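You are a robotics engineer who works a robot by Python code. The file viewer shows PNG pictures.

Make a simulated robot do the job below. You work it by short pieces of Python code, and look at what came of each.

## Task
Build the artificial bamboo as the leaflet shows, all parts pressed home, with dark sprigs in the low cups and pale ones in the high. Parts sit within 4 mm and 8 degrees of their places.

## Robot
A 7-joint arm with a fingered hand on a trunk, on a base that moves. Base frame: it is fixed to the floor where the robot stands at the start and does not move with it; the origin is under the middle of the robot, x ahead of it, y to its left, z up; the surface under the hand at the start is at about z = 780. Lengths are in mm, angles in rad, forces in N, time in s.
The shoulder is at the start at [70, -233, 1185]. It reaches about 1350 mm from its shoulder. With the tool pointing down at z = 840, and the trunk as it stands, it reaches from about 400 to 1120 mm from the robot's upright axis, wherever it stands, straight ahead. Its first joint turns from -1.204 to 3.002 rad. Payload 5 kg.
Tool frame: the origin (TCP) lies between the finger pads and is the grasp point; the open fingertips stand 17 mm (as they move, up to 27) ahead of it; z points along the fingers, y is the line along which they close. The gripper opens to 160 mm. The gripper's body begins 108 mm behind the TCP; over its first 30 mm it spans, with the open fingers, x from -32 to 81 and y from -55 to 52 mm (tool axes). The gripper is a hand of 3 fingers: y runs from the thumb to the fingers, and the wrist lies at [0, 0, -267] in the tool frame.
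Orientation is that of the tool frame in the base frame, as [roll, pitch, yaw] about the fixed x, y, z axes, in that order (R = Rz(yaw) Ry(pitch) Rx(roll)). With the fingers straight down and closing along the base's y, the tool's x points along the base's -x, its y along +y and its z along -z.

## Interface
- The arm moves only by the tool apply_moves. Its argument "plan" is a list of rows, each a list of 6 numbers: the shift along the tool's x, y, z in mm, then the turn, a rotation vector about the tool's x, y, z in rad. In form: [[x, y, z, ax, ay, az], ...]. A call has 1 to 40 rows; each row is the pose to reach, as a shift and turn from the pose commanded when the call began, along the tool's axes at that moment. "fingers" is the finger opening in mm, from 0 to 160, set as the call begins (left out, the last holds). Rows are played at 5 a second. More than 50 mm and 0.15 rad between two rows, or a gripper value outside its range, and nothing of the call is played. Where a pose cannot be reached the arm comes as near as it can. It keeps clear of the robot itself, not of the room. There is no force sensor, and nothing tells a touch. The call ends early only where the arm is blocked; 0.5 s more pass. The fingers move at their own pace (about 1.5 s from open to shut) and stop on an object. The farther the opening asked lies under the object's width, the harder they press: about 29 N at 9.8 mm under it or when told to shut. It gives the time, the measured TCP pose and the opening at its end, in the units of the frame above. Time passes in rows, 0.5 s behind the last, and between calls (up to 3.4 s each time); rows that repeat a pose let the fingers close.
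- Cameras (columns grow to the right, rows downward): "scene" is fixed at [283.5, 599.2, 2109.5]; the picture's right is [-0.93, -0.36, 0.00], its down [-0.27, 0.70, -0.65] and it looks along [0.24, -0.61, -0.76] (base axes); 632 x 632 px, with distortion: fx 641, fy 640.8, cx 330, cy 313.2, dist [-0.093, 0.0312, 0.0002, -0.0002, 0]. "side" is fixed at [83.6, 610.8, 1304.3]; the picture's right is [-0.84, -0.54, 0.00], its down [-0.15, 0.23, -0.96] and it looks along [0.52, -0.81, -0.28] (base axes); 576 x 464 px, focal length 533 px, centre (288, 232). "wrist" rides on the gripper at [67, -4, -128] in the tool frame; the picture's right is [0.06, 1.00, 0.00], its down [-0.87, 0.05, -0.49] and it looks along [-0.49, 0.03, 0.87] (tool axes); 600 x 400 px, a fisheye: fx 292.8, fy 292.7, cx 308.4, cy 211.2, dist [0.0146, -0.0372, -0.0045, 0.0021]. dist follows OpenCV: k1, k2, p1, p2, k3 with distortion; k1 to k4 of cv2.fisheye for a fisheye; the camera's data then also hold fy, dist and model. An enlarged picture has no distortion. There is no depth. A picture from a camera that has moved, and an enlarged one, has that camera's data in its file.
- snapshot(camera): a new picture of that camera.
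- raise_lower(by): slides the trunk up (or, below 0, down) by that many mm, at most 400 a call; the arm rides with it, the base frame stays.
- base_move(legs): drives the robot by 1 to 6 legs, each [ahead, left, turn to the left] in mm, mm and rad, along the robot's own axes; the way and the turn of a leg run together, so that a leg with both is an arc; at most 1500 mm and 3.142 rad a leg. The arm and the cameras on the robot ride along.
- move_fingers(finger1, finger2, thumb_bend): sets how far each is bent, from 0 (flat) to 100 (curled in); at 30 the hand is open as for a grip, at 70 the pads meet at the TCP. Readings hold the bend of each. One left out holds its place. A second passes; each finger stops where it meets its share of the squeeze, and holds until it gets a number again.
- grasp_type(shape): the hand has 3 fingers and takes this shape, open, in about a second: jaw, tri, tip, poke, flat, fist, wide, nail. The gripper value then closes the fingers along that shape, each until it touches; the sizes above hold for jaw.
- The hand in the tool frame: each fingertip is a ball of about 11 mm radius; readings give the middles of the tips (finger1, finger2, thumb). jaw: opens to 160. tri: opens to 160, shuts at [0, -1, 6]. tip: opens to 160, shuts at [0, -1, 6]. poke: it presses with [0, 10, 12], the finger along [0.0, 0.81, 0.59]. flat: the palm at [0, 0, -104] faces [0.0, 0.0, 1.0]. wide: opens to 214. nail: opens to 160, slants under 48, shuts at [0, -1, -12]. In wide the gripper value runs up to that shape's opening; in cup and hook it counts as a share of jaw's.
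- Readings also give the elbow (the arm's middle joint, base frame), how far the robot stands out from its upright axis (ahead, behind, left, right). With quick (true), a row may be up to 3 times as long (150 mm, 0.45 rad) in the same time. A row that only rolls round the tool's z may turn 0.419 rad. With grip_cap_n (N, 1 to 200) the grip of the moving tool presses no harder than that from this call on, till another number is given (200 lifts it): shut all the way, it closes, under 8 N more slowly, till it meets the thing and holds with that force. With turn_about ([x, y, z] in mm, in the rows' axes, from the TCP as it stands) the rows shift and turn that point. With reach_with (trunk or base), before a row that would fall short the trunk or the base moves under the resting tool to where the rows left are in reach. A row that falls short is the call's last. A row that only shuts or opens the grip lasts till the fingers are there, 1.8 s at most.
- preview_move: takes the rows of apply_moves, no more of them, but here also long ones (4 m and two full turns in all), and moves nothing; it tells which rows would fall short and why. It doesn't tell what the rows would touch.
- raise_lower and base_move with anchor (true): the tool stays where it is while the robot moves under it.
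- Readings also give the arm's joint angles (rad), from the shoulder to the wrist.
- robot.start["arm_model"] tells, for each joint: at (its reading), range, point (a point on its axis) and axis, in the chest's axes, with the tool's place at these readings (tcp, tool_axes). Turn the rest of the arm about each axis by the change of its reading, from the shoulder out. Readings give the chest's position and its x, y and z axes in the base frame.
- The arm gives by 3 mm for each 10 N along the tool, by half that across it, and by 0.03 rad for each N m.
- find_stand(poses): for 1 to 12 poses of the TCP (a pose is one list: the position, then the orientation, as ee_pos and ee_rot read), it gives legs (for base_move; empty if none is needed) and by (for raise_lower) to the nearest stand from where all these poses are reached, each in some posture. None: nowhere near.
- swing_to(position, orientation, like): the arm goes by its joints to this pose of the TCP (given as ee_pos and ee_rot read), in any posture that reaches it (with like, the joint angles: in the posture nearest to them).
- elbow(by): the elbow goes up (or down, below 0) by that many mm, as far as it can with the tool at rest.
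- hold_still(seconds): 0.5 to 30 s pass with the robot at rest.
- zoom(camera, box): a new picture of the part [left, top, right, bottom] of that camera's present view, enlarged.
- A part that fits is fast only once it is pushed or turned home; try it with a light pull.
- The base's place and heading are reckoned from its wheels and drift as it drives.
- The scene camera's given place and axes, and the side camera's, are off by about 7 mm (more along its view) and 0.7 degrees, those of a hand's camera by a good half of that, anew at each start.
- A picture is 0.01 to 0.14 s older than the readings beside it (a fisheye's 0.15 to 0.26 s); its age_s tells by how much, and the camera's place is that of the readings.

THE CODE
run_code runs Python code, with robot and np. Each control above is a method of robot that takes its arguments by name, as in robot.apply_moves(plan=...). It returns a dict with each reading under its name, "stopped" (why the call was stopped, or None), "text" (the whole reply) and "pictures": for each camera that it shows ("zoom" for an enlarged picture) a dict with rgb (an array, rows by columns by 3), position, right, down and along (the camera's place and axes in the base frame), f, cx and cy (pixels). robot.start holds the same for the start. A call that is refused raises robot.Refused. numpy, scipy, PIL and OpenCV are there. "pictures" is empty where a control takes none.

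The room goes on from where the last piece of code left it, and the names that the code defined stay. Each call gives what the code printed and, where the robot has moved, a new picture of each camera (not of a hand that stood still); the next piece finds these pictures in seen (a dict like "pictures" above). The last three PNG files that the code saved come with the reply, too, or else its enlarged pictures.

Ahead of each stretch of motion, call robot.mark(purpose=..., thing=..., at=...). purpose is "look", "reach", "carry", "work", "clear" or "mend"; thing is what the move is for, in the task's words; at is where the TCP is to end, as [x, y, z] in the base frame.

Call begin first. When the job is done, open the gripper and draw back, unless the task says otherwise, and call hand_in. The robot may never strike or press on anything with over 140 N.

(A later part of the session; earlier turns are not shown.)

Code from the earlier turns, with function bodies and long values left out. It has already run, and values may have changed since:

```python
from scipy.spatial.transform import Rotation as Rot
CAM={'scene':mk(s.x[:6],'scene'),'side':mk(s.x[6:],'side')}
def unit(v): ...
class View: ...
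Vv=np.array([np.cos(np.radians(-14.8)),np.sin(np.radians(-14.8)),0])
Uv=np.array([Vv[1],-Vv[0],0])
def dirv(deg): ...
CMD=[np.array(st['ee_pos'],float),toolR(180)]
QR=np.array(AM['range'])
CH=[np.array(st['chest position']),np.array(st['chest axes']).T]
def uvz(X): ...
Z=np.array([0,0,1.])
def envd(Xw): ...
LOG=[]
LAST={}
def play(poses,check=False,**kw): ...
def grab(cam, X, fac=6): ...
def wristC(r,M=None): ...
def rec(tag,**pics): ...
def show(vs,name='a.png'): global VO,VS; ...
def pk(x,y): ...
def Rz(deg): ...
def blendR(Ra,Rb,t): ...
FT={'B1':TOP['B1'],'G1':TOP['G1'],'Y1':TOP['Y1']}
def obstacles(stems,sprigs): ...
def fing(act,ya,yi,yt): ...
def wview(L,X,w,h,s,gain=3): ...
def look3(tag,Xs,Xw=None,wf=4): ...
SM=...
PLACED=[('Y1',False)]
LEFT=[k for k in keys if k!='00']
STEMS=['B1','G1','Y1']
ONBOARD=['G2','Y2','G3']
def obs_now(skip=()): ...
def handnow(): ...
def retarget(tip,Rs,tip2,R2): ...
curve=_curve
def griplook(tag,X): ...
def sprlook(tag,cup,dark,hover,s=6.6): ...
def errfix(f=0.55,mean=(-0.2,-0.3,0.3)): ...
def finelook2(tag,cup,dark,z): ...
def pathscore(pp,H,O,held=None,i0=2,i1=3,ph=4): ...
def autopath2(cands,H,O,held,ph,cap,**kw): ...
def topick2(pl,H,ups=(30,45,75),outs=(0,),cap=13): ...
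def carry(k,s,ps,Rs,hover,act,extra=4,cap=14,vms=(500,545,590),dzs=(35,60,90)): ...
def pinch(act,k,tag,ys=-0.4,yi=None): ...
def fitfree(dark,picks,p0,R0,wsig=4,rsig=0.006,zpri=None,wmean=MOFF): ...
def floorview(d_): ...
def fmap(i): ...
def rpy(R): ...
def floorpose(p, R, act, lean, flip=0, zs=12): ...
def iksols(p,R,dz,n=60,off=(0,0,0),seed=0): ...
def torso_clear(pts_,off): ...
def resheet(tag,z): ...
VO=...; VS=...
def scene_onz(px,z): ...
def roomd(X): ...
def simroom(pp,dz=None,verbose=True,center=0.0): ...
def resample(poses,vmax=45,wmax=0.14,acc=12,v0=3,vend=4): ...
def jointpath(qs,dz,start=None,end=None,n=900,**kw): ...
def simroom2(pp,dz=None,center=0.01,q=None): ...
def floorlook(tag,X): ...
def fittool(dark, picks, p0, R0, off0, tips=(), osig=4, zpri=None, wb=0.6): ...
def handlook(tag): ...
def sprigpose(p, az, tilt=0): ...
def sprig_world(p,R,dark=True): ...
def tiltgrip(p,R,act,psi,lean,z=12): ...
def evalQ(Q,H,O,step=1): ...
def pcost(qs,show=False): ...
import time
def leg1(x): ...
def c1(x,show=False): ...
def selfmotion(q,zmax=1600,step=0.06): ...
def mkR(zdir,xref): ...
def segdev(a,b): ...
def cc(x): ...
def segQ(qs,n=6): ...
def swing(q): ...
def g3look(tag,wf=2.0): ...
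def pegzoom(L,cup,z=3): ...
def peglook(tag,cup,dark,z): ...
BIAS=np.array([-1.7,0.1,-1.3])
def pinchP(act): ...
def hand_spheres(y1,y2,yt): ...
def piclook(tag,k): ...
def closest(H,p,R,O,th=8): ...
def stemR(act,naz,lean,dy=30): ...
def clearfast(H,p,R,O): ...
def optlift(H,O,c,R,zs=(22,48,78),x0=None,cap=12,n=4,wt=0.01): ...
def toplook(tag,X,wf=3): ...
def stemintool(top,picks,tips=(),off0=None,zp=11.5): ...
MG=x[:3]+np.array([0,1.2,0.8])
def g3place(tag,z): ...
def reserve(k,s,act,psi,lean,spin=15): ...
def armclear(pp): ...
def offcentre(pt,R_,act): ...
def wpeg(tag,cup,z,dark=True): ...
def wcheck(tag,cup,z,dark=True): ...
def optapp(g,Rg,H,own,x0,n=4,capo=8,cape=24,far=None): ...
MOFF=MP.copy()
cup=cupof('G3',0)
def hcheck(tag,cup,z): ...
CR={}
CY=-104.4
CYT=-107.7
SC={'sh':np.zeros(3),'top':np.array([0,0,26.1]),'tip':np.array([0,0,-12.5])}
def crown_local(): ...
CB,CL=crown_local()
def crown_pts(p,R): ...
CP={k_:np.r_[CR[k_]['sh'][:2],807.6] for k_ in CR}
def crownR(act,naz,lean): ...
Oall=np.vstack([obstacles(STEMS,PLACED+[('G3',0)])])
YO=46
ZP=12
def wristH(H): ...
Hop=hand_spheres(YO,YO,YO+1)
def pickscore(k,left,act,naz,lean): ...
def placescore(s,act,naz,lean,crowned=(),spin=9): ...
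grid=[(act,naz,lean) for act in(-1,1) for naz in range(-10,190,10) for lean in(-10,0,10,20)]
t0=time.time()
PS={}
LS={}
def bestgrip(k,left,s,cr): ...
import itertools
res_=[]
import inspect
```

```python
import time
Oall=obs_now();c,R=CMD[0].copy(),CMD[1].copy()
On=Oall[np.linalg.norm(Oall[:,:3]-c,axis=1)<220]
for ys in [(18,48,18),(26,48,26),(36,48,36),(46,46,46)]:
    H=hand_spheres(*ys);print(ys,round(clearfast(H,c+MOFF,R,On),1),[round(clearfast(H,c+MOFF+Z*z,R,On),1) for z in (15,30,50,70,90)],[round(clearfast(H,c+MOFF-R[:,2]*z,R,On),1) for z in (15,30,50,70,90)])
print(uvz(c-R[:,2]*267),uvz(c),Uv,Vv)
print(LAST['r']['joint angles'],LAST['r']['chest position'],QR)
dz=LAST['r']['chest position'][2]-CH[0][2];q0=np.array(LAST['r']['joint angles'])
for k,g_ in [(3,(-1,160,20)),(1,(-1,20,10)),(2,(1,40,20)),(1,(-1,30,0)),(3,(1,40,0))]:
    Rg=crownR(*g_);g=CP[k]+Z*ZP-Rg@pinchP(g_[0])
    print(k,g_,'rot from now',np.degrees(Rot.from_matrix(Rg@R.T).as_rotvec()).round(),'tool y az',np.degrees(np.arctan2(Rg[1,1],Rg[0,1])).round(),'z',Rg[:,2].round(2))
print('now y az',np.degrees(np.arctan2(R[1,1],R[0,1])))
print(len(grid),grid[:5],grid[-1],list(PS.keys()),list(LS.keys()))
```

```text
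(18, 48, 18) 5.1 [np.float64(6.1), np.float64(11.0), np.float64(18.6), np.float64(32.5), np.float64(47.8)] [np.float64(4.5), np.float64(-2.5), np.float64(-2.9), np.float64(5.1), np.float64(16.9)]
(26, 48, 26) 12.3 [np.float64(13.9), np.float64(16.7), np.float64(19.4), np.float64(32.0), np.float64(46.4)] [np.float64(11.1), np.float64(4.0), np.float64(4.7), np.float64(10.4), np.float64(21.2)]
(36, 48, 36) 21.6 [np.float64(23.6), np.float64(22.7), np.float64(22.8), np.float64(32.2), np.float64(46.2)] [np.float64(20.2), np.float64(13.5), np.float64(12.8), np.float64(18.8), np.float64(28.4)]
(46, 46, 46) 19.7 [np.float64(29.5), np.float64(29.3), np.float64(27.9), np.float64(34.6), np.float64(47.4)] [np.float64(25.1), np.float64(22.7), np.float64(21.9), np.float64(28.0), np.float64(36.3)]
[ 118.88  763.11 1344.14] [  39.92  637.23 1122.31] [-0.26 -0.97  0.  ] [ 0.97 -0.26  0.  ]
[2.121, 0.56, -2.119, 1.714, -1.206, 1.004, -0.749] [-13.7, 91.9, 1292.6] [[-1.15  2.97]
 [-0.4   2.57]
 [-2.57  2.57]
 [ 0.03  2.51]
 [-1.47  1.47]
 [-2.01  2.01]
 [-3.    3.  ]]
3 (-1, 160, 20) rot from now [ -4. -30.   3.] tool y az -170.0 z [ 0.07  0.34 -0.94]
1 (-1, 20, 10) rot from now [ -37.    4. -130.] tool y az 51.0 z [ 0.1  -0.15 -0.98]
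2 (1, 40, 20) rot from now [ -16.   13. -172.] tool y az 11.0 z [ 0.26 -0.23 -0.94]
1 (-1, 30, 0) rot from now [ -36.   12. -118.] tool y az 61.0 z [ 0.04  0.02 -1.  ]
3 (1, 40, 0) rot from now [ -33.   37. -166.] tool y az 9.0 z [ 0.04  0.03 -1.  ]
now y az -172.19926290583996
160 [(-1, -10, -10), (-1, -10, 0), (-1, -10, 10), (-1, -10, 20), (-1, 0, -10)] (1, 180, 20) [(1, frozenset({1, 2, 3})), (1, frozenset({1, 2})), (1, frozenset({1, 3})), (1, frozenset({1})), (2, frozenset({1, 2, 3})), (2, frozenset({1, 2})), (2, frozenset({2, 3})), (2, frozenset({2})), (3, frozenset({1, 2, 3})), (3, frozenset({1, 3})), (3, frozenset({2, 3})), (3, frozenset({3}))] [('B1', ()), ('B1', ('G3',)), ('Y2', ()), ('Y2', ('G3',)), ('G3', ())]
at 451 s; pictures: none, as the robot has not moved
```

```python
print(bestgrip(3,[1,2,3],'Y2',()));print(bestgrip(1,[1,2],'G3',()));print(bestgrip(2,[2],'B1',('G3',)))
for act in (-1,1):
  for naz in (130,140,150,160,170,180,190,200):
    print(act,naz,[(l,np.round(pickscore(3,[1,2,3],act,naz,l)).astype(int).tolist(),np.round(placescore('Y2',act,naz,l)).astype(int).tolist()) for l in (0,10,20)])
print(Hop.round(1))
```

```text
[(np.float64(7.7), (-1, 160, 20), [28.0, 9.0, 44.0, 6.0], [8.0, 13.0, 47.0]), (np.float64(7.5), (-1, 160, 10), [22.0, 10.0, 43.0, 13.0], [8.0, 8.0, 51.0]), (np.float64(5.6), (1, 40, -10), [6.0, 11.0, 30.0, 13.0], [9.0, 9.0, 33.0])]
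[(np.float64(8.9), (-1, 20, 10), [12.0, 10.0, 17.0, 13.0], [10.0, 11.0, 154.0]), (np.float64(6.0), (-1, 30, 0), [30.0, 11.0, 22.0, 19.0], [6.0, 7.0, 143.0]), (np.float64(5.1), (1, 90, 20), [17.0, 8.0, 17.0, 13.0], [5.0, 27.0, 145.0])]
[(np.float64(8.8), (1, 40, 20), [126.0, 10.0, 55.0, 13.0], [9.0, 9.0, 173.0]), (np.float64(2.5), (1, 40, 10), [125.0, 11.0, 48.0, 16.0], [3.0, 3.0, 166.0]), (np.float64(2.4), (-1, -10, 20), [141.0, 9.0, 54.0, 6.0], [10.0, 2.0, 178.0])]
-1 130 [(0, [47, 10, 40, 19], [2, 14, 39]), (10, [48, 9, 46, 13], [2, 13, 45]), (20, [47, 9, 53, 6], [2, 11, 50])]
-1 140 [(0, [35, 12, 38, 19], [3, 22, 41]), (10, [42, 11, 43, 13], [4, 21, 43]), (20, [44, 11, 48, 6], [4, 19, 47])]
-1 150 [(0, [22, 10, 39, 19], [5, 14, 47]), (10, [32, 11, 42, 13], [5, 18, 45]), (20, [37, 10, 45, 6], [6, 20, 45])]
-1 160 [(0, [10, 9, 42, 19], [7, 4, 56]), (10, [22, 10, 43, 13], [8, 8, 51]), (20, [28, 9, 44, 6], [8, 13, 47])]
-1 170 [(0, [-1, 10, 47, 19], [3, -5, 67]), (10, [11, 10, 46, 13], [8, 0, 58]), (20, [21, 9, 45, 6], [10, 4, 47])]
-1 180 [(0, [-5, 12, 46, 19], [1, -11, 62]), (10, [2, 12, 40, 13], [2, -8, 48]), (20, [11, 12, 25, 6], [8, -2, 34])]
-1 190 [(0, [-3, 11, 38, 19], [2, -13, 57]), (10, [-2, 10, 29, 13], [1, -11, 41]), (20, [3, 9, 5, 6], [3, -8, 23])]
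-1 200 [(0, [-7, 10, 33, 19], [5, -14, 54]), (10, [0, 9, 21, 13], [3, -13, 35]), (20, [0, 9, -13, 6], [1, -10, 16])]
1 130 [(0, [-8, 9, 60, 19], [0, -2, 88]), (10, [-10, 8, 79, 16], [0, -1, 95]), (20, [-7, 7, 84, 13], [0, -4, 101])]
1 140 [(0, [-11, 9, 59, 19], [0, -7, 76]), (10, [-8, 9, 67, 16], [0, -8, 82]), (20, [-3, 6, 71, 13], [-1, -9, 88])]
1 150 [(0, [-9, 12, 54, 19], [1, -10, 66]), (10, [-3, 11, 57, 16], [1, -11, 70]), (20, [3, 7, 59, 13], [-1, -10, 75])]
1 160 [(0, [0, 11, 47, 19], [4, -10, 57]), (10, [6, 10, 48, 16], [2, -11, 60]), (20, [10, 9, 49, 13], [-1, -11, 63])]
1 170 [(0, [10, 10, 42, 19], [1, -5, 49]), (10, [16, 9, 41, 16], [4, -8, 51]), (20, [19, 8, 41, 13], [0, -10, 52])]
1 180 [(0, [20, 11, 39, 19], [-3, -1, 44]), (10, [25, 10, 37, 16], [4, -1, 44]), (20, [27, 10, 30, 13], [3, -5, 43])]
1 190 [(0, [31, 11, 38, 19], [-2, 0, 40]), (10, [33, 11, 34, 16], [4, 5, 38]), (20, [35, 10, 11, 13], [8, 5, 36])]
1 200 [(0, [19, 9, 40, 19], [0, 1, 40]), (10, [26, 9, 30, 16], [6, 7, 35]), (20, [29, 8, -5, 13], [12, 14, 32])]
[[  13.3   46.1    4.4    9.3]
 [  13.3   51.5   -2.3    9.5]
 [  13.3   57.    -9.2    9.5]
 [  13.3   62.4  -15.8   13. ]
 [  13.3   64.9  -29.3   11. ]
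 [  13.3   67.4  -43.1   11. ]
 [  13.3   69.8  -56.6   15. ]
 [  13.3   59.4  -73.    13. ]
 [  13.3   48.6  -89.9   13. ]
 [  13.3   38.1 -106.3   14. ]
 [ -16.7   46.1    4.4    9.3]
 [ -16.7   51.5   -2.3    9.5]
 [ -16.7   57.    -9.2    9.5]
 [ -16.7   62.4  -15.8   13. ]
 [ -16.7   64.9  -29.3   11. ]
 [ -16.7   67.4  -43.1   11. ]
 [ -16.7   69.8  -56.6   15. ]
 [ -16.7   59.4  -73.    13. ]
 [ -16.7   48.6  -89.9   13. ]
 [ -16.7   38.1 -106.3   14. ]
 [  -1.7  -46.9    3.     9.3]
 [  -1.7  -49.6   -5.1    9.5]
 [  -1.7  -52.4  -13.5    9.5]
 [  -1.7  -55.2  -21.7   13. ]
 [  -1.7  -59.6  -34.4   11. ]
 [  -1.7  -64.2  -47.6   11. ]
 [  -1.7  -68.7  -60.4   15. ]
 [  -1.7  -57.5  -75.5   13. ]
 [  -1.7  -46.   -91.1   13. ]
 [  -1.7  -34.9 -106.3   14. ]
 [  -1.7  -21.9 -136.3   35. ]
 [  -1.7    0.1 -136.3   35. ]
 [  -1.7   22.1 -136.3   35. ]
 [  -1.7    0.1 -181.3   35. ]
 [  -1.7    0.1 -221.3   38. ]
 [  -1.7    0.1 -268.3   45. ]
 [  65.3   -3.9 -131.3   17. ]
 [  43.3   -3.9 -136.3   12. ]]
at 451 s; pictures: none, as the robot has not moved
```

```python
act=-1;k=3
Rg=crownR(-1,160,15);g=CP[3]+Z*ZP-Rg@pinchP(act);gc=g-MG
print(np.round(pickscore(3,[1,2,3],-1,160,15),1),np.round(placescore('Y2',-1,160,15),1),g.round(1))
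Oc=np.vstack([Oall]+[crown_pts(CP[j],Rz(CY)) for j in (1,2,3)])
H=hand_spheres(46,46,46);c,R=CMD[0].copy(),CMD[1].copy()
best=[]
for up,off in [(70,(0,0)),(70,(12,12)),(60,(20,20)),(80,(15,25))]:
  for zm_ in (1150,1120,1090):
    for f_ in (0.55,0.7,0.85):
      w1=c+np.r_[off,up];w2=np.r_[c[:2]+(gc[:2]-c[:2])*f_,zm_]
      way=[(w1,blendR(R,Rg,0.05)),(w2,blendR(R,Rg,0.75)),(gc+Z*125,Rg),(gc+Z*10,Rg)]
      pp=curve(way,rad=[45,80,50],wmax=0.145)
      full=[];prev=(c,R)
      for p,R_ in pp: full+=[((prev[0]+p)/2,blendR(prev[1],R_,.5)),(p,R_)];prev=(p,R_)
      a=min(clearfast(H,p+MOFF,R_,Oall) for p,R_ in full[2:]);e=min((envd(p+wristH(H)[:,:3]@R_.T)-wristH(H)[:,3]).min() for p,R_ in full[1:])
      best.append((round(a,1),round(e,1),len(pp),up,off,zm_,f_,pp))
for b in sorted(best,key=lambda b:-min(b[0],22)-min(b[1],22)+b[2]*0.5)[:6]: print(b[:-1])
pp=sorted(best,key=lambda b:-min(b[0],22)-min(b[1],22)+b[2]*0.5)[0][-1]
mm,a,em,Q=armclear(pp);print(mm,a,em,Q[::3].round(2),Q[-1].round(2))
print([round(clearfast(H,p+MG,R_,Oc),1) for p,R_ in pp])
```

```text
[26.1  9.2 43.5  9.8] [ 7.6 10.7 48.7] [781.2  16.4 819.9]
(np.float64(27.4), np.float64(-6.8), 17, 60, (20, 20), 1120, 0.85)
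(np.float64(22.9), np.float64(-6.8), 17, 60, (20, 20), 1090, 0.55)
(np.float64(27.4), np.float64(-6.9), 17, 60, (20, 20), 1150, 0.7)
(np.float64(27.4), np.float64(-6.9), 17, 60, (20, 20), 1120, 0.7)
(np.float64(27.4), np.float64(-6.9), 17, 60, (20, 20), 1090, 0.85)
(np.float64(27.3), np.float64(-7.1), 17, 60, (20, 20), 1090, 0.7)
0.240253335245322 23.275939375010722 8.794316310099901e-13 [[ 2.12  0.55 -2.13  1.68 -1.21  1.02 -0.77]
 [ 2.15  0.47 -2.07  1.64 -1.2   1.   -0.73]
 [ 2.07  0.34 -1.99  1.6  -1.07  0.76 -0.61]
 [ 1.96  0.25 -2.01  1.59 -0.95  0.5  -0.58]
 [ 1.82  0.2  -2.07  1.57 -0.86  0.32 -0.6 ]
 [ 1.75  0.19 -2.11  1.54 -0.81  0.27 -0.62]] [ 1.74  0.18 -2.11  1.53 -0.81  0.26 -0.63]
[np.float64(23.7), np.float64(29.4), np.float64(36.8), np.float64(39.8), np.float64(48.7), np.float64(60.5), np.float64(84.3), np.float64(103.6), np.float64(103.7), np.float64(89.5), np.float64(75.9), np.float64(35.1), np.float64(8.8), np.float64(17.5), np.float64(19.8), np.float64(22.9), np.float64(19.2)]
at 451 s; pictures: none, as the robot has not moved
```

```python
way=[(c+np.r_[18,20,62],blendR(R,Rg,0.08)),(np.r_[c[:2]+(gc[:2]-c[:2])*0.75,1120],blendR(R,Rg,0.8)),(gc+Z*130,Rg),(gc+Z*8,Rg)]
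pp=curve(way,rad=[45,80,45],wmax=0.145)
ev=[round(float((envd(p+H[:,:3]@R_.T)-H[:,3]).min()),1) for p,R_ in [(c,R)]+pp];print(ev)
cl=[round(float(clearfast(H,p+MG,R_,Oc)),1) for p,R_ in pp];print(cl)
assert min(ev[1:])>=ev[0]-0.5 and min(cl)>7
robot.mark(purpose='reach',thing='first crown',at=[float(x) for x in gc])
r=play(pp,check=True,fingers=70)
L=toplook('cr3a',CP[3]+Z*42,2)
```

```text
[24.8, 29.8, 40.0, 55.8, 61.8, 64.4, 67.9, 73.8, 67.9, 59.9, 54.5, 49.6, 46.9, 46.0, 46.0, 46.0, 46.0, 46.0]
[24.1, 30.5, 37.4, 38.4, 44.4, 52.3, 72.0, 88.4, 86.6, 78.3, 72.4, 31.6, 8.3, 18.0, 20.2, 21.7, 18.4]
t 454.6 pos [779.8, 16.9, 828.2] -cmd [1.  0.8 0.8] mrad [1. 3. 3.] gap 69.7 q [ 1.75  0.19 -2.11  1.55 -0.81  0.26 -0.61] elbow [ 221.  581. 1374.] chest z 1289.8
at 455 s; pictures: scene, wrist, side, a.png
```

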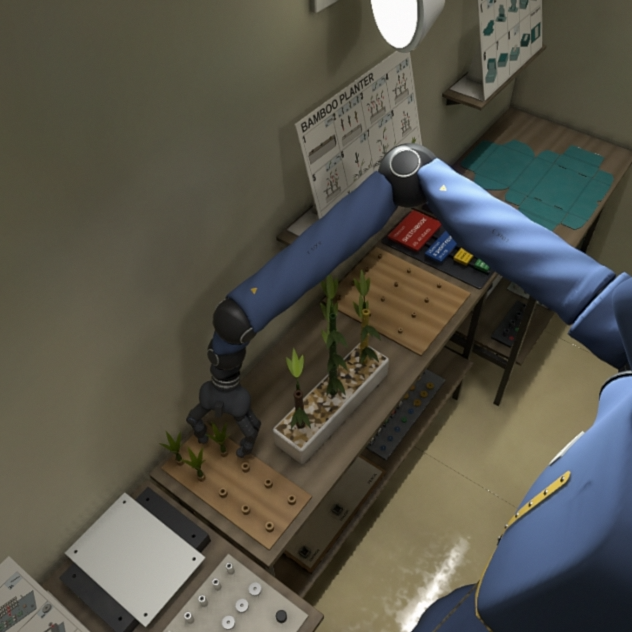

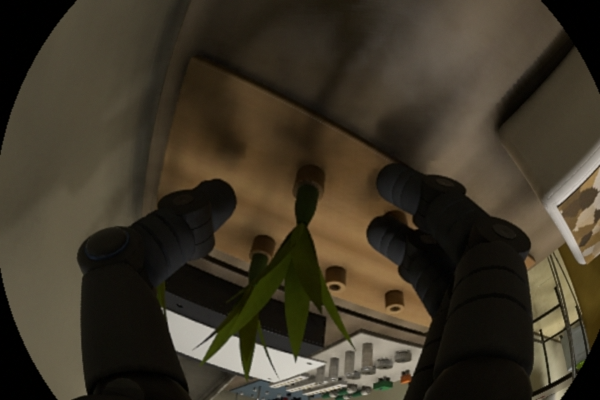

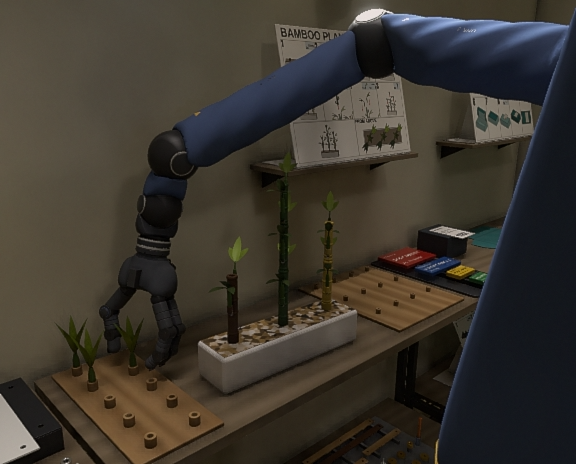

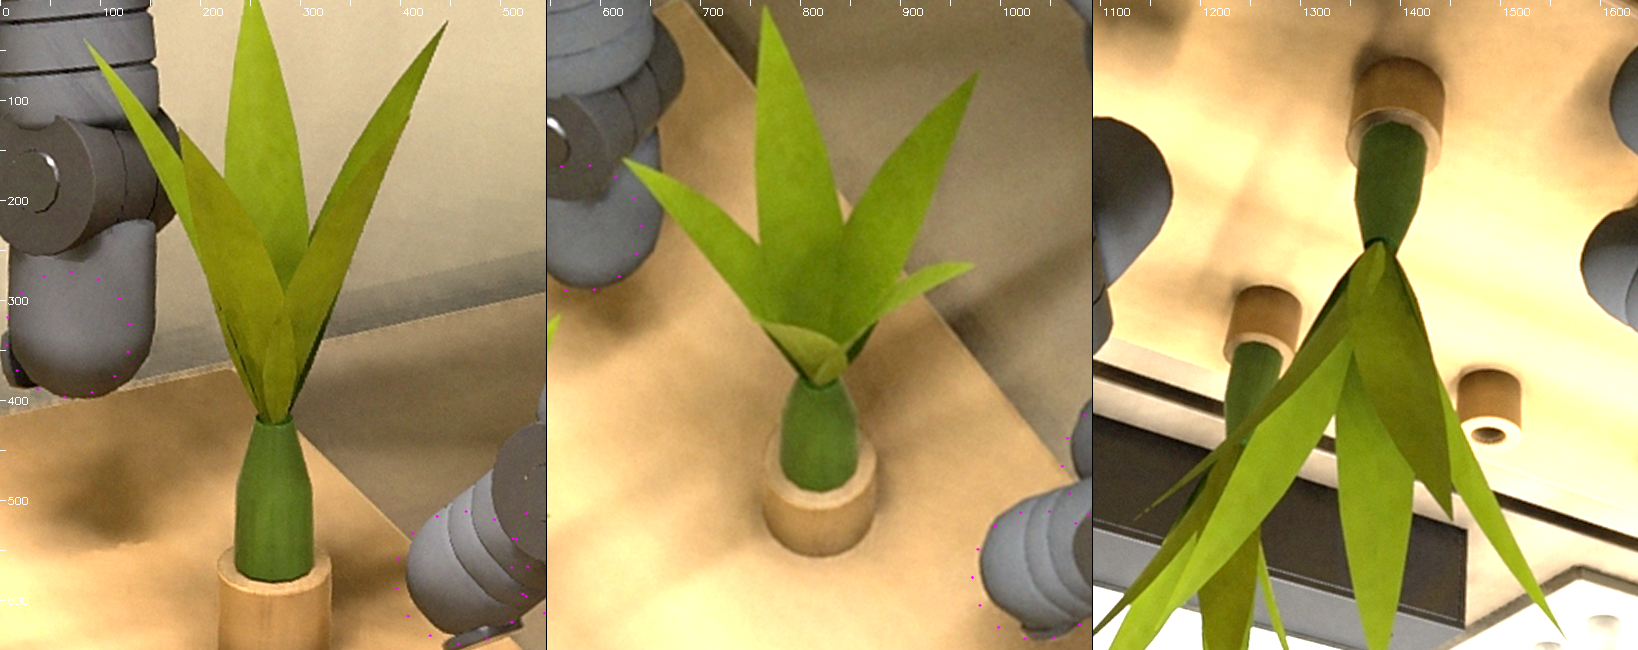

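```python
X=CP[3]+Z*42
vs=[View(L['side'],CAM['side'],X,84,110,6.5,gain=3.3),View(L['scene'],CAM['scene'],X,84,110,6.5,gain=3.3),wview(L,X,100,130,5.5,3)]
for v in vs[:2]:
    v.dots(np.array([CP[3]+Rz(CY)@SC[n] for n in SC if n!='tip']),(255,0,0),1.5)
    v.circ(CP[3],5.85,(255,0,0),n=12)
vs[2].dots(np.array([CP[3]+Rz(CY)@SC[n]-MG for n in SC if n!='tip']),(255,0,0),1.5);vs[2].circ(CP[3]-MG,5.85,(255,0,0),n=12)
show(vs)
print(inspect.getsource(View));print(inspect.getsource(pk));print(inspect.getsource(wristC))
for i,v in enumerate(vs):
    print({n:(np.array(v.px(CP[3]+Rz(CY)@SC[n]-(MG if i==2 else 0)))+[VO[i],0]).round().tolist() for n in SC}) if hasattr(v,'px') else None
```

```text
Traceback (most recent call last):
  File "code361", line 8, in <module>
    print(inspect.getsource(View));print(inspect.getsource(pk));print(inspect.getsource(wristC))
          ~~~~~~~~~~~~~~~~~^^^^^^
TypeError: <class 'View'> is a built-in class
at 455 s; pictures: a.png
```

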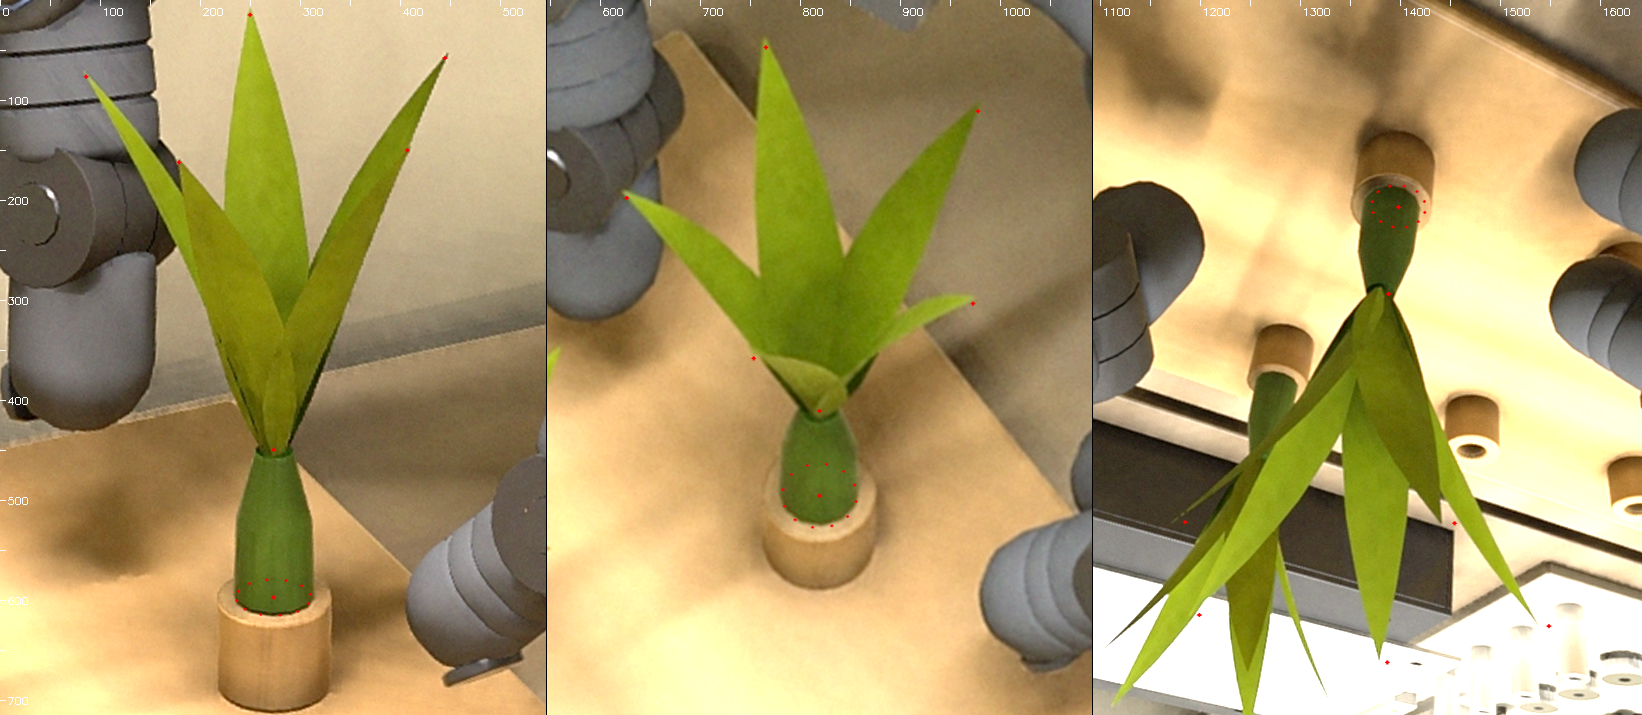

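```python
def cpx(p,R,i,off=0): return {n:(np.ravel(VS[i].proj(p+R@SC[n]-off))+[VO[i],0]).round().astype(int).tolist() for n in SC}
print(cpx(CP[3],Rz(CY),2,MG))
def near(p,R,i,xy,off=0):
    D=cpx(p,R,i,off);return min(D,key=lambda n:np.hypot(*(np.array(D[n])-xy)) if n!='tip' else 1e9)
pw=[(1380,290),(1172,522),(1379,659),(1537,623),(1441,521)]
picks=[(CP[3]+Rz(CY)@SC[near(CP[3],Rz(CY),2,xy,MG)],xy) for xy in pw]
pt,x=stemintool(CP[3]+Z*ZP,picks,off0=MG,zp=0)
print('want',pinchP(act)+Rg.T@(-Z*8),'ee-cmd',np.array(LAST['r']['ee_pos'])-CMD[0])
```

```text
{'sh': [1398, 207], 'top': [1388, 293], 'tip': [1402, 171], 'c': [1454, 523], 'b': [1185, 522], 'a': [1199, 614], 'd': [1387, 662], 'e': [1548, 626]}
res [-0.2  0.5  0.2 -0.7 -0.4  0.2  0.6  0.1 -0.1  0. ] offset [0.7 0.6 0.6] [ 5.   2.5 -1.5] in tool [-5.8  0.  11.1]
want [-7.23  0.45 10.42] ee-cmd [1.05 0.83 0.84]
at 455 s; pictures: none, as the robot has not moved
```

```python
for L_ in LOG[-45:]:
    r_=L_['r'];print(L_['tag'],r_.get('bend'),np.array(r_['fingertips'])[:,1].tolist(),r_.get('finger_gap'))
```

```text
pick13 [50.0, 66.0, 66.0] [49.7, 18.0, -19.7] 56.5
pin13 [50.0, 71.0, 70.0] [49.7, 9.2, -9.7] 47.2
hov13 [60.0, 71.0, 70.0] [31.0, 7.5, -12.0] 29.3
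al13 [60.0, 71.0, 70.0] [31.0, 7.5, -12.0] 29.3
in13 [60.0, 71.0, 70.0] [31.0, 7.5, -12.0] 29.3
pr13 [60.0, 71.0, 70.0] [31.0, 9.0, -10.1] 29.0
rel13 [60.0, 66.0, 66.0] [31.0, 18.0, -20.2] 37.9
G3m [60.0, 66.0, 66.0] [31.0, 18.0, -20.2] 37.9
G2top [60.0, 66.0, 66.0] [31.0, 18.0, -20.2] 37.9
G3hov [60.0, 66.0, 66.0] [31.0, 19.2, -20.2] 37.9
G3at [63.0, 63.0, 63.0] [23.6, 23.5, -26.1] 26.9
G3pin [63.0, 69.0, 70.0] [23.6, 14.0, -14.8] 26.6
G3hov2 [63.0, 68.0, 70.0] [23.6, 13.7, -13.5] 25.4
G3in [63.0, 68.0, 70.0] [23.6, 13.7, -13.5] 25.4
G3pr [63.0, 68.0, 70.0] [23.6, 13.9, -13.3] 25.3
G3pull [63.0, 68.0, 70.0] [23.6, 13.8, -13.3] 25.3
pick21 [66.0, 52.0, 66.0] [19.0, 47.9, -19.8] 27.0
pin21 [71.0, 52.0, 71.0] [9.2, 47.9, -8.6] 8.8
pick21b [67.0, 52.0, 67.0] [17.0, 47.9, -18.8] 23.0
pin21b [71.0, 52.0, 71.0] [9.9, 47.9, -9.9] 9.5
hov21 [71.0, 52.0, 71.0] [9.7, 47.9, -8.4] 9.1
hov21b [71.0, 52.0, 71.0] [9.7, 47.9, -8.4] 9.1
hov21bz [71.0, 52.0, 71.0] [9.7, 47.9, -8.4] 9.1
al21 [71.0, 52.0, 71.0] [9.7, 47.9, -8.4] 9.0
al21z [71.0, 52.0, 71.0] [9.7, 47.9, -8.4] 9.0
al21z [71.0, 52.0, 71.0] [9.7, 47.9, -8.4] 9.0
in21 [71.0, 52.0, 71.0] [9.7, 47.9, -8.4] 9.0
in21z [71.0, 52.0, 71.0] [9.7, 47.9, -8.4] 9.0
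pr21 [71.0, 52.0, 71.0] [9.7, 47.9, -7.6] 8.8
pr21z [71.0, 52.0, 71.0] [9.7, 47.9, -7.6] 8.8
rel21 [66.0, 52.0, 65.0] [18.6, 47.9, -19.7] 27.0
rel21z [66.0, 52.0, 65.0] [18.6, 47.9, -19.7] 27.0
pick20 [66.0, 52.0, 65.0] [18.6, 47.9, -19.7] 26.7
pin20 [71.0, 52.0, 70.0] [9.6, 47.9, -9.9] 9.7
hov20 [71.0, 52.0, 70.0] [10.0, 47.9, -9.0] 9.3
al20 [71.0, 52.0, 70.0] [10.0, 47.9, -9.0] 9.3
al20z [71.0, 52.0, 70.0] [10.0, 47.9, -9.0] 9.3
in20 [71.0, 52.0, 70.0] [10.0, 47.9, -9.0] 9.3
in20z [71.0, 52.0, 70.0] [10.0, 47.9, -9.0] 9.3
pr20 [71.0, 52.0, 70.0] [10.8, 47.9, -8.2] 9.3
pr20z [71.0, 52.0, 70.0] [10.8, 47.9, -8.2] 9.3
crowns [71.0, 52.0, 70.0] [10.8, 47.9, -8.2] 9.3
rel20 [66.0, 52.0, 66.0] [18.6, 47.9, -19.7] 25.9
rel20z [66.0, 52.0, 66.0] [18.6, 47.9, -19.7] 25.9
cr3a [52.0, 53.0, 53.0] [45.6, 45.1, -46.9] 69.7
at 455 s; pictures: none, as the robot has not moved
```

```python
d=pt-pinchP(act);d=d+np.array([-0.3,0,0]);print(d)
c,R=CMD[0].copy(),CMD[1].copy();tg=c+R@d
r=play([(c+(tg-c)*np.array([.7,.7,.45]),R),(c+(tg-c)*np.array([1,1,.85]),R),(tg,R)])
r=robot.move_fingers(finger2=72.4,thumb_bend=70.2);LAST['r']=r;print(r['fingertips'],r['bend'],r['finger_gap'],r['stopped'])
def crlook(tag,p,R=None,wf=2,off=None):
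    X=p+Z*42;L=look3(tag,X,X,wf);R=Rz(CY) if R is None else R;off=MG if off is None else off
    vs=[View(L['side'],CAM['side'],X,84,116,6.5,gain=3.3),View(L['scene'],CAM['scene'],X,84,116,6.5,gain=3.3),wview(L,X,100,137,5.5,3)]
    for i,v in enumerate(vs):
        o=off if i==2 else 0
        v.dots(np.array([p+R@SC[n]-o for n in SC]),(255,0,0),1.3);v.circ(p-o,5.85,(255,0,0),n=12)
    show(vs)
    for i in range(3): print(cpx(p,R,i,off if i==2 else 0))
    return L
L=crlook('cr3p',CP[3])
```

```text
[3.08 0.32 8.37]
t 455.5 pos [780.4, 15.5, 819.6] -cmd [1.  0.2 1.1] mrad [-1.  1.  0.] gap 69.7 q [ 1.74  0.18 -2.12  1.55 -0.8   0.25 -0.62] elbow [ 219.  578. 1366.] chest z 1289.8 
[[14.6, 45.6, 6.9], [-14.7, 22.4, 6.4], [0.2, -18.3, 5.9]] [52.0, 64.0, 68.0] 50.0 None
{'sh': [273, 616], 'top': [273, 469], 'tip': [273, 686], 'c': [445, 77], 'b': [250, 34], 'a': [86, 96], 'd': [179, 181], 'e': [407, 169]}
{'sh': [819, 515], 'top': [819, 430], 'tip': [819, 554], 'c': [977, 130], 'b': [765, 66], 'a': [626, 217], 'd': [753, 377], 'e': [973, 323]}
{'sh': [1400, 218], 'top': [1389, 310], 'tip': [1404, 180], 'c': [1451, 566], 'b': [1182, 558], 'a': [1200, 633], 'd': [1385, 676], 'e': [1544, 652]}
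at 457 s; pictures: scene, wrist, side, a.png
```

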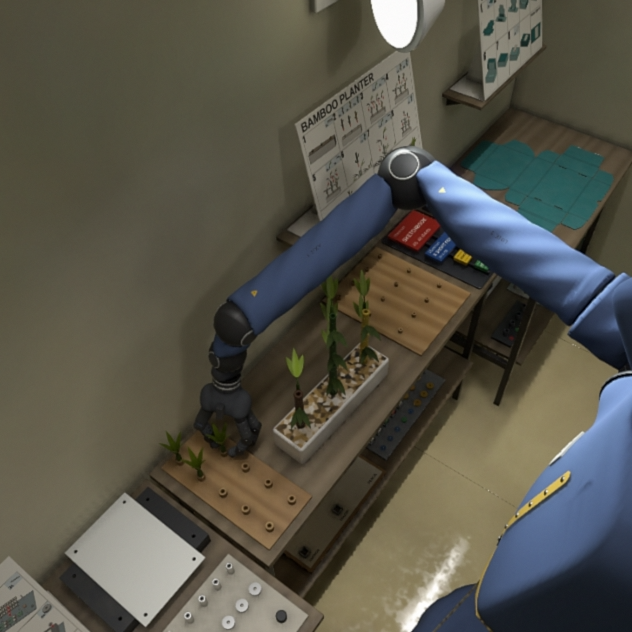

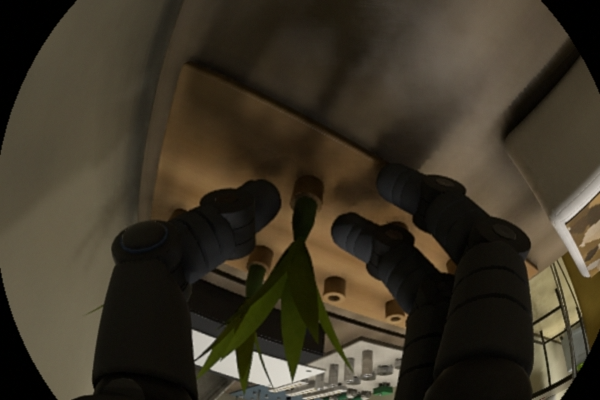

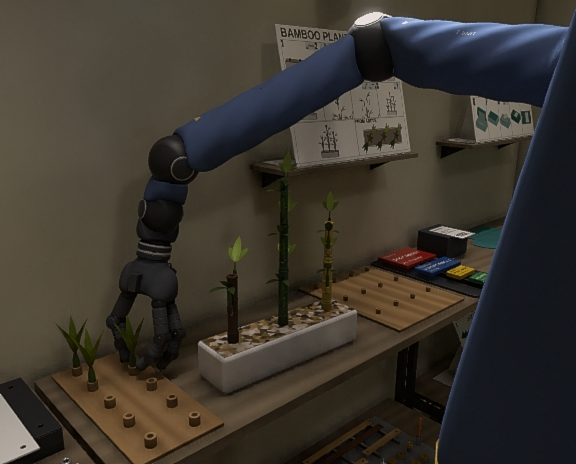

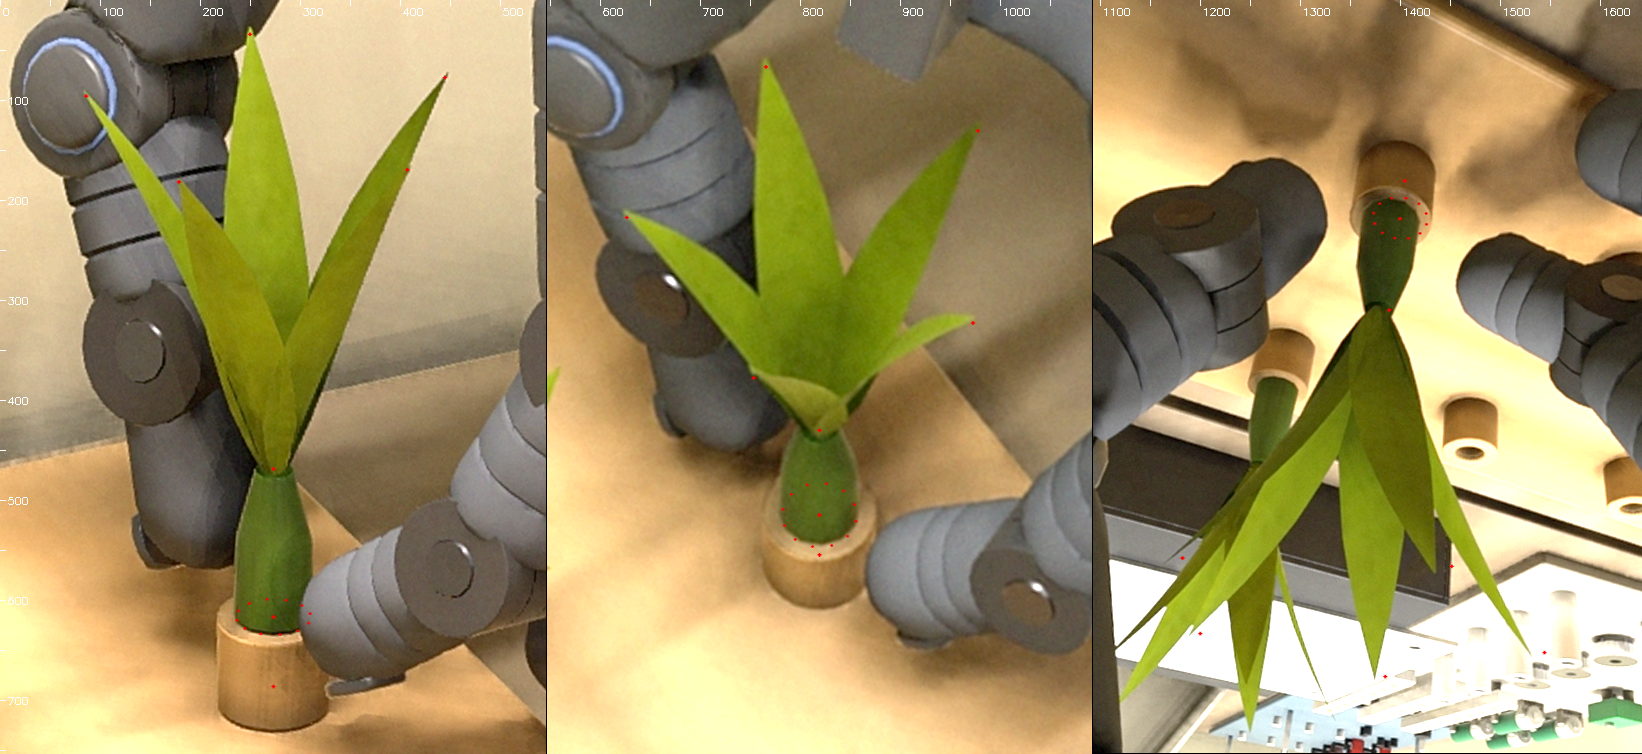

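```python
s_=robot.snapshot(camera='wrist');print(s_['text'][:1500]);print(s_.keys())
```

```text
taken
dict_keys(['stopped', 'text', 'taken', 'pictures'])
at 457 s; pictures: none, as the robot has not moved
```

```python
L=crlook('cr3p2',CP[3]);print(L['wrist'].keys(),L['wrist'].get('age_s'))
```

```text
{'sh': [273, 616], 'top': [273, 469], 'tip': [273, 686], 'c': [445, 77], 'b': [250, 34], 'a': [86, 96], 'd': [179, 181], 'e': [407, 169]}
{'sh': [819, 515], 'top': [819, 430], 'tip': [819, 554], 'c': [977, 130], 'b': [765, 66], 'a': [626, 217], 'd': [753, 377], 'e': [973, 323]}
{'sh': [1400, 218], 'top': [1389, 310], 'tip': [1404, 180], 'c': [1451, 566], 'b': [1182, 558], 'a': [1200, 633], 'd': [1385, 676], 'e': [1544, 652]}
dict_keys(['position', 'right', 'down', 'along', 'f', 'cx', 'cy', 'age_s', 'rgb']) 0.188
at 457 s; pictures: a.png
```

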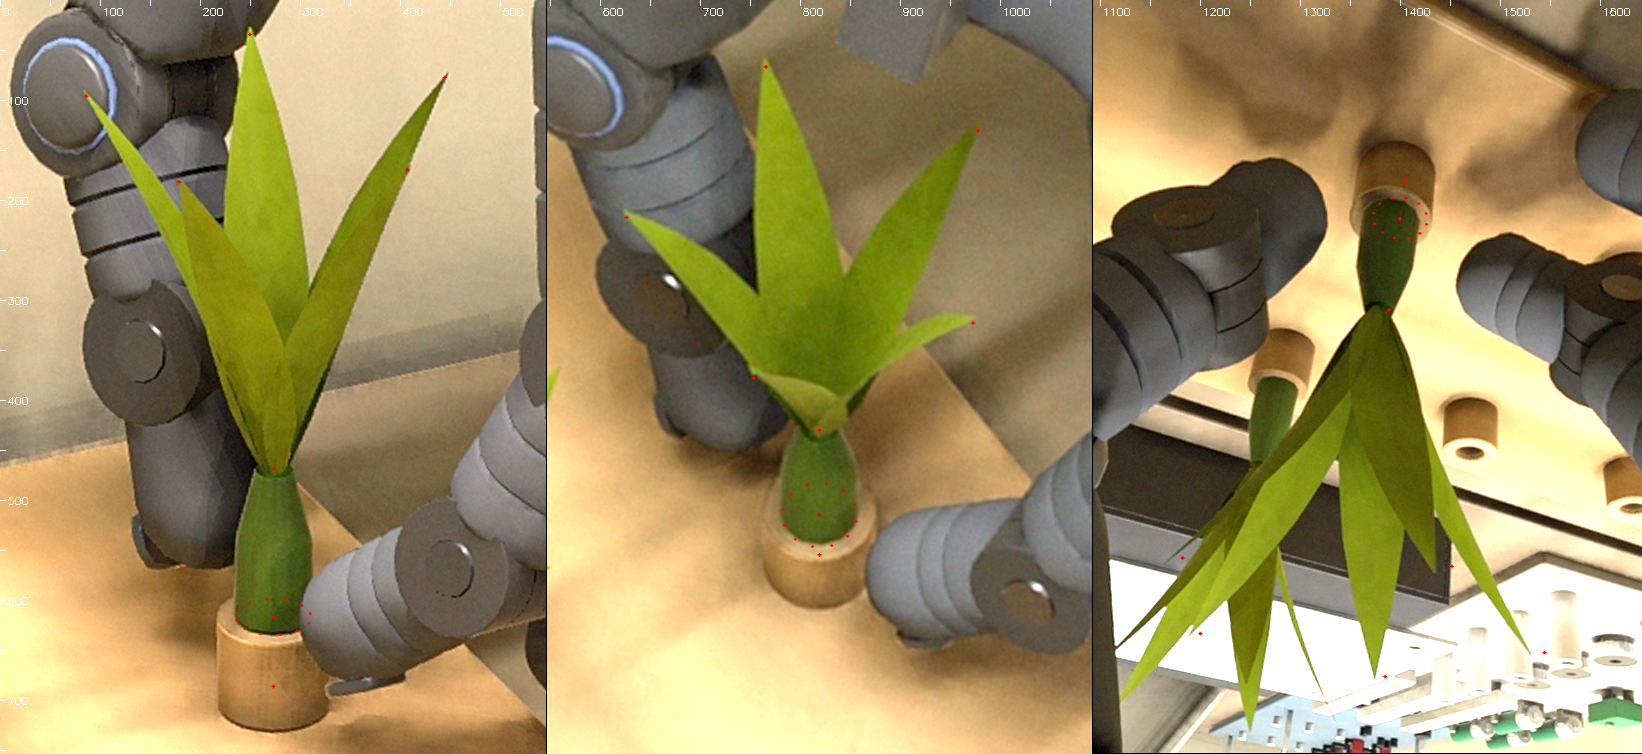

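```python
print(r['text'][:900])
r=robot.move_fingers(finger2=72.4,thumb_bend=70.2);LAST['r']=r;print(r['fingertips'],r['bend'],r['finger_gap'],r['stopped'])
L=crlook('cr3p3',CP[3])
```

```text
t: 456.8
ee_pos: [780.4, 15.6, 819.6]
ee_rot: [-3.046, 0.248, -1.359]
finger_gap: 50.0
shape: fingers
bend: [52.0, 64.0, 68.0]
fingertips: [[14.6, 45.6, 6.9], [-14.7, 22.4, 6.4], [0.2, -18.3, 5.9]]
joint angles: [1.744, 0.185, -2.114, 1.548, -0.801, 0.251, -0.616]
elbow: [502.6, -359.4, 1365.8]
trunk travel left (down, up): [-683.0, 257.0]
robot x, y, heading: [-16.0, 95.1, -0.263]
stands out: [863.0, 280.0, 280.0, 399.0]
chest position: [-11.9, 93.9, 1289.8]
chest axes: [[0.9648, -0.2628, -0.0054], [0.2628, 0.9649, 0.0019], [0.0047, -0.0033, 1.0]]
[[14.6, 45.6, 6.9], [-15.1, 12.3, 6.4], [-0.6, -11.4, 4.6]] [52.0, 69.0, 70.0] 45.0 None
{'sh': [273, 616], 'top': [273, 469], 'tip': [273, 686], 'c': [445, 77], 'b': [250, 34], 'a': [86, 96], 'd': [179, 181], 'e': [407, 169]}
{'sh': [819, 515], 'top': [819, 430], 'tip': [819, 554], 'c': [977, 130], 'b': [765, 66], 'a': [626, 217], 'd': [753, 377], 'e': [973, 323]}
{'sh': [1400, 218], 'top': [1389, 310], 'tip': [1404, 180], 'c': [1451, 566], 'b': [1182, 558], 'a': [1200, 633], 'd': [1385, 676], 'e': [1544, 652]}
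at 458 s; pictures: scene, wrist, side, a.png
```

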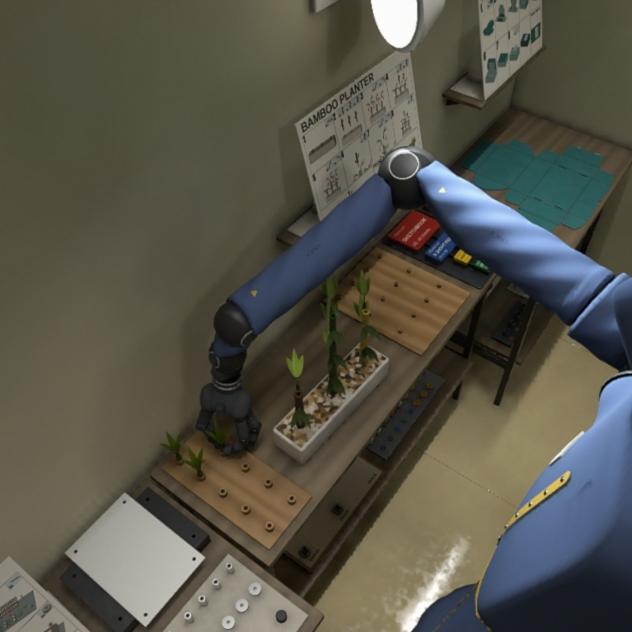

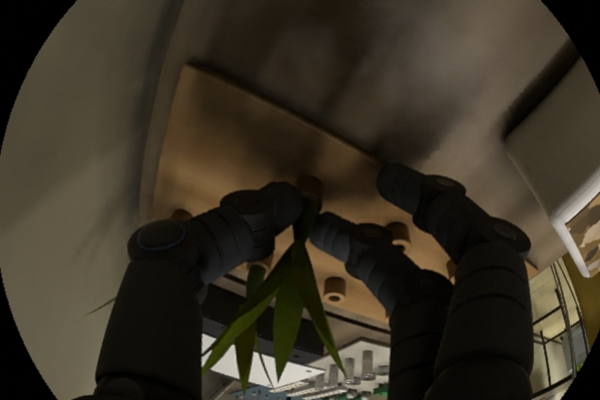

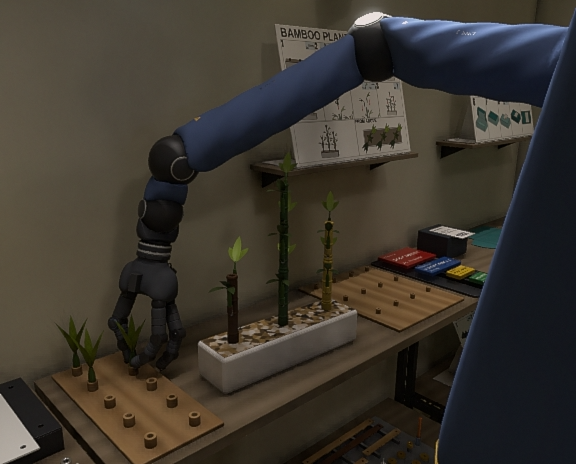

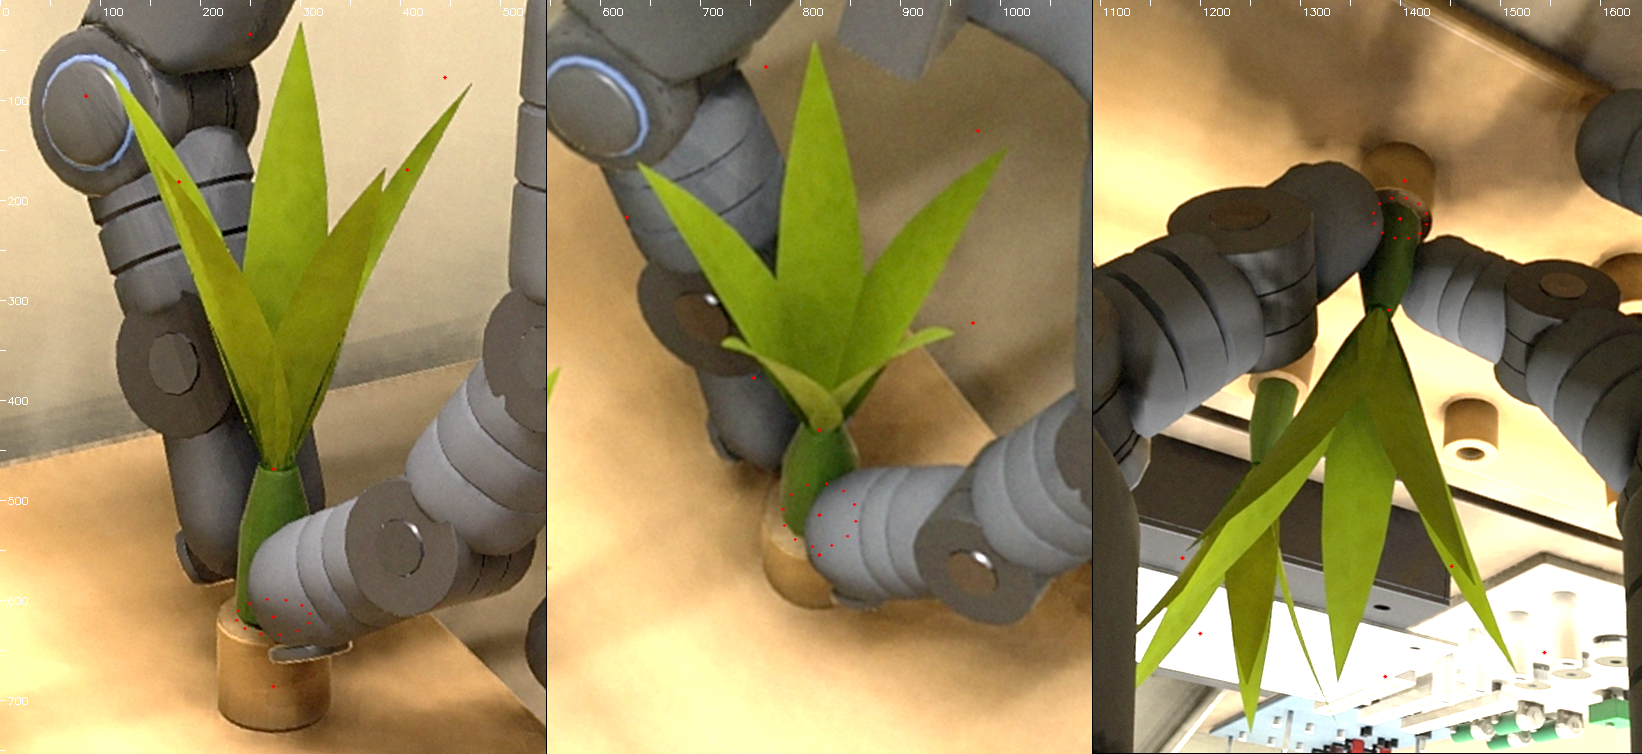

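```python
picks=dict(b=[(300,23),(814,42)],c=[(471,83),(1007,148)],e=[(384,168),(953,332),(1517,674)],d=[(152,153),(722,342),(1338,683)],a=[(107,68),(638,162)],top=[(274,468),(1379,312)])
pl_,Rl,p_,R_,off_=fittool(SC,picks,CP[3],Rz(CY-14),np.array([0.7,0.6,0.6]))
print('yaw',np.degrees(np.arctan2(R_[1,0],R_[0,0])))
T=np.array(LAST['r']['fingertips'])+BIAS
def gripinfo(pl_,Rl,act):
    T=np.array(LAST['r']['fingertips'])+BIAS;a=T[0 if act>0 else 1];b=T[2]
    A=Rl.T@(a-pl_);B=Rl.T@(b-pl_);d=unit((A-B)[:2]);print('finger in part',A.round(1),'r',np.hypot(*A[:2]).round(1),'thumb',B.round(1),'r',np.hypot(*B[:2]).round(1),'off line',round(float(d[0]*A[1]-d[1]*A[0]),1))
gripinfo(pl_,Rl,act)
vs=[View(L['side'],CAM['side'],CP[3]+Z*12,44,50,12,gain=3.3),View(L['scene'],CAM['scene'],CP[3]+Z*12,44,50,12,gain=3.3)]
L2=rec('cr3p3z',wrist=grab('wrist',CP[3]+Z*12,5));vs.append(wview(L2,CP[3]+Z*12,44,50,12,6));show(vs)
```

```text
res [ 0.1  0.9  0.4  1.1 -0.9  0.7 -0.9 -0.2 -0.7 -0.4 -1.  -0.1  0.7 -1.3  0.6  0.6 -0.  -0.1 -0.7  0.8  0.6 -0.5  0.8  0.4  1.  -3.2  0.   0.4] hand offset [ 1.   0.1 -0.6] 
   world [780.1  25.2 808.5] axis [ 0.   -0.02  1.  ] sd [0.7 0.9 0.7] 
   in tool [-6.7  0.5 12.5] axis [-0.22 -0.09 -0.97]
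yaw -117.09382862904783
finger in part [  1.4 -15.1   8.3] r 15.2 thumb [-1.7 12.6  9. ] r 12.7 off line -0.3
at 458 s; pictures: a.png
```

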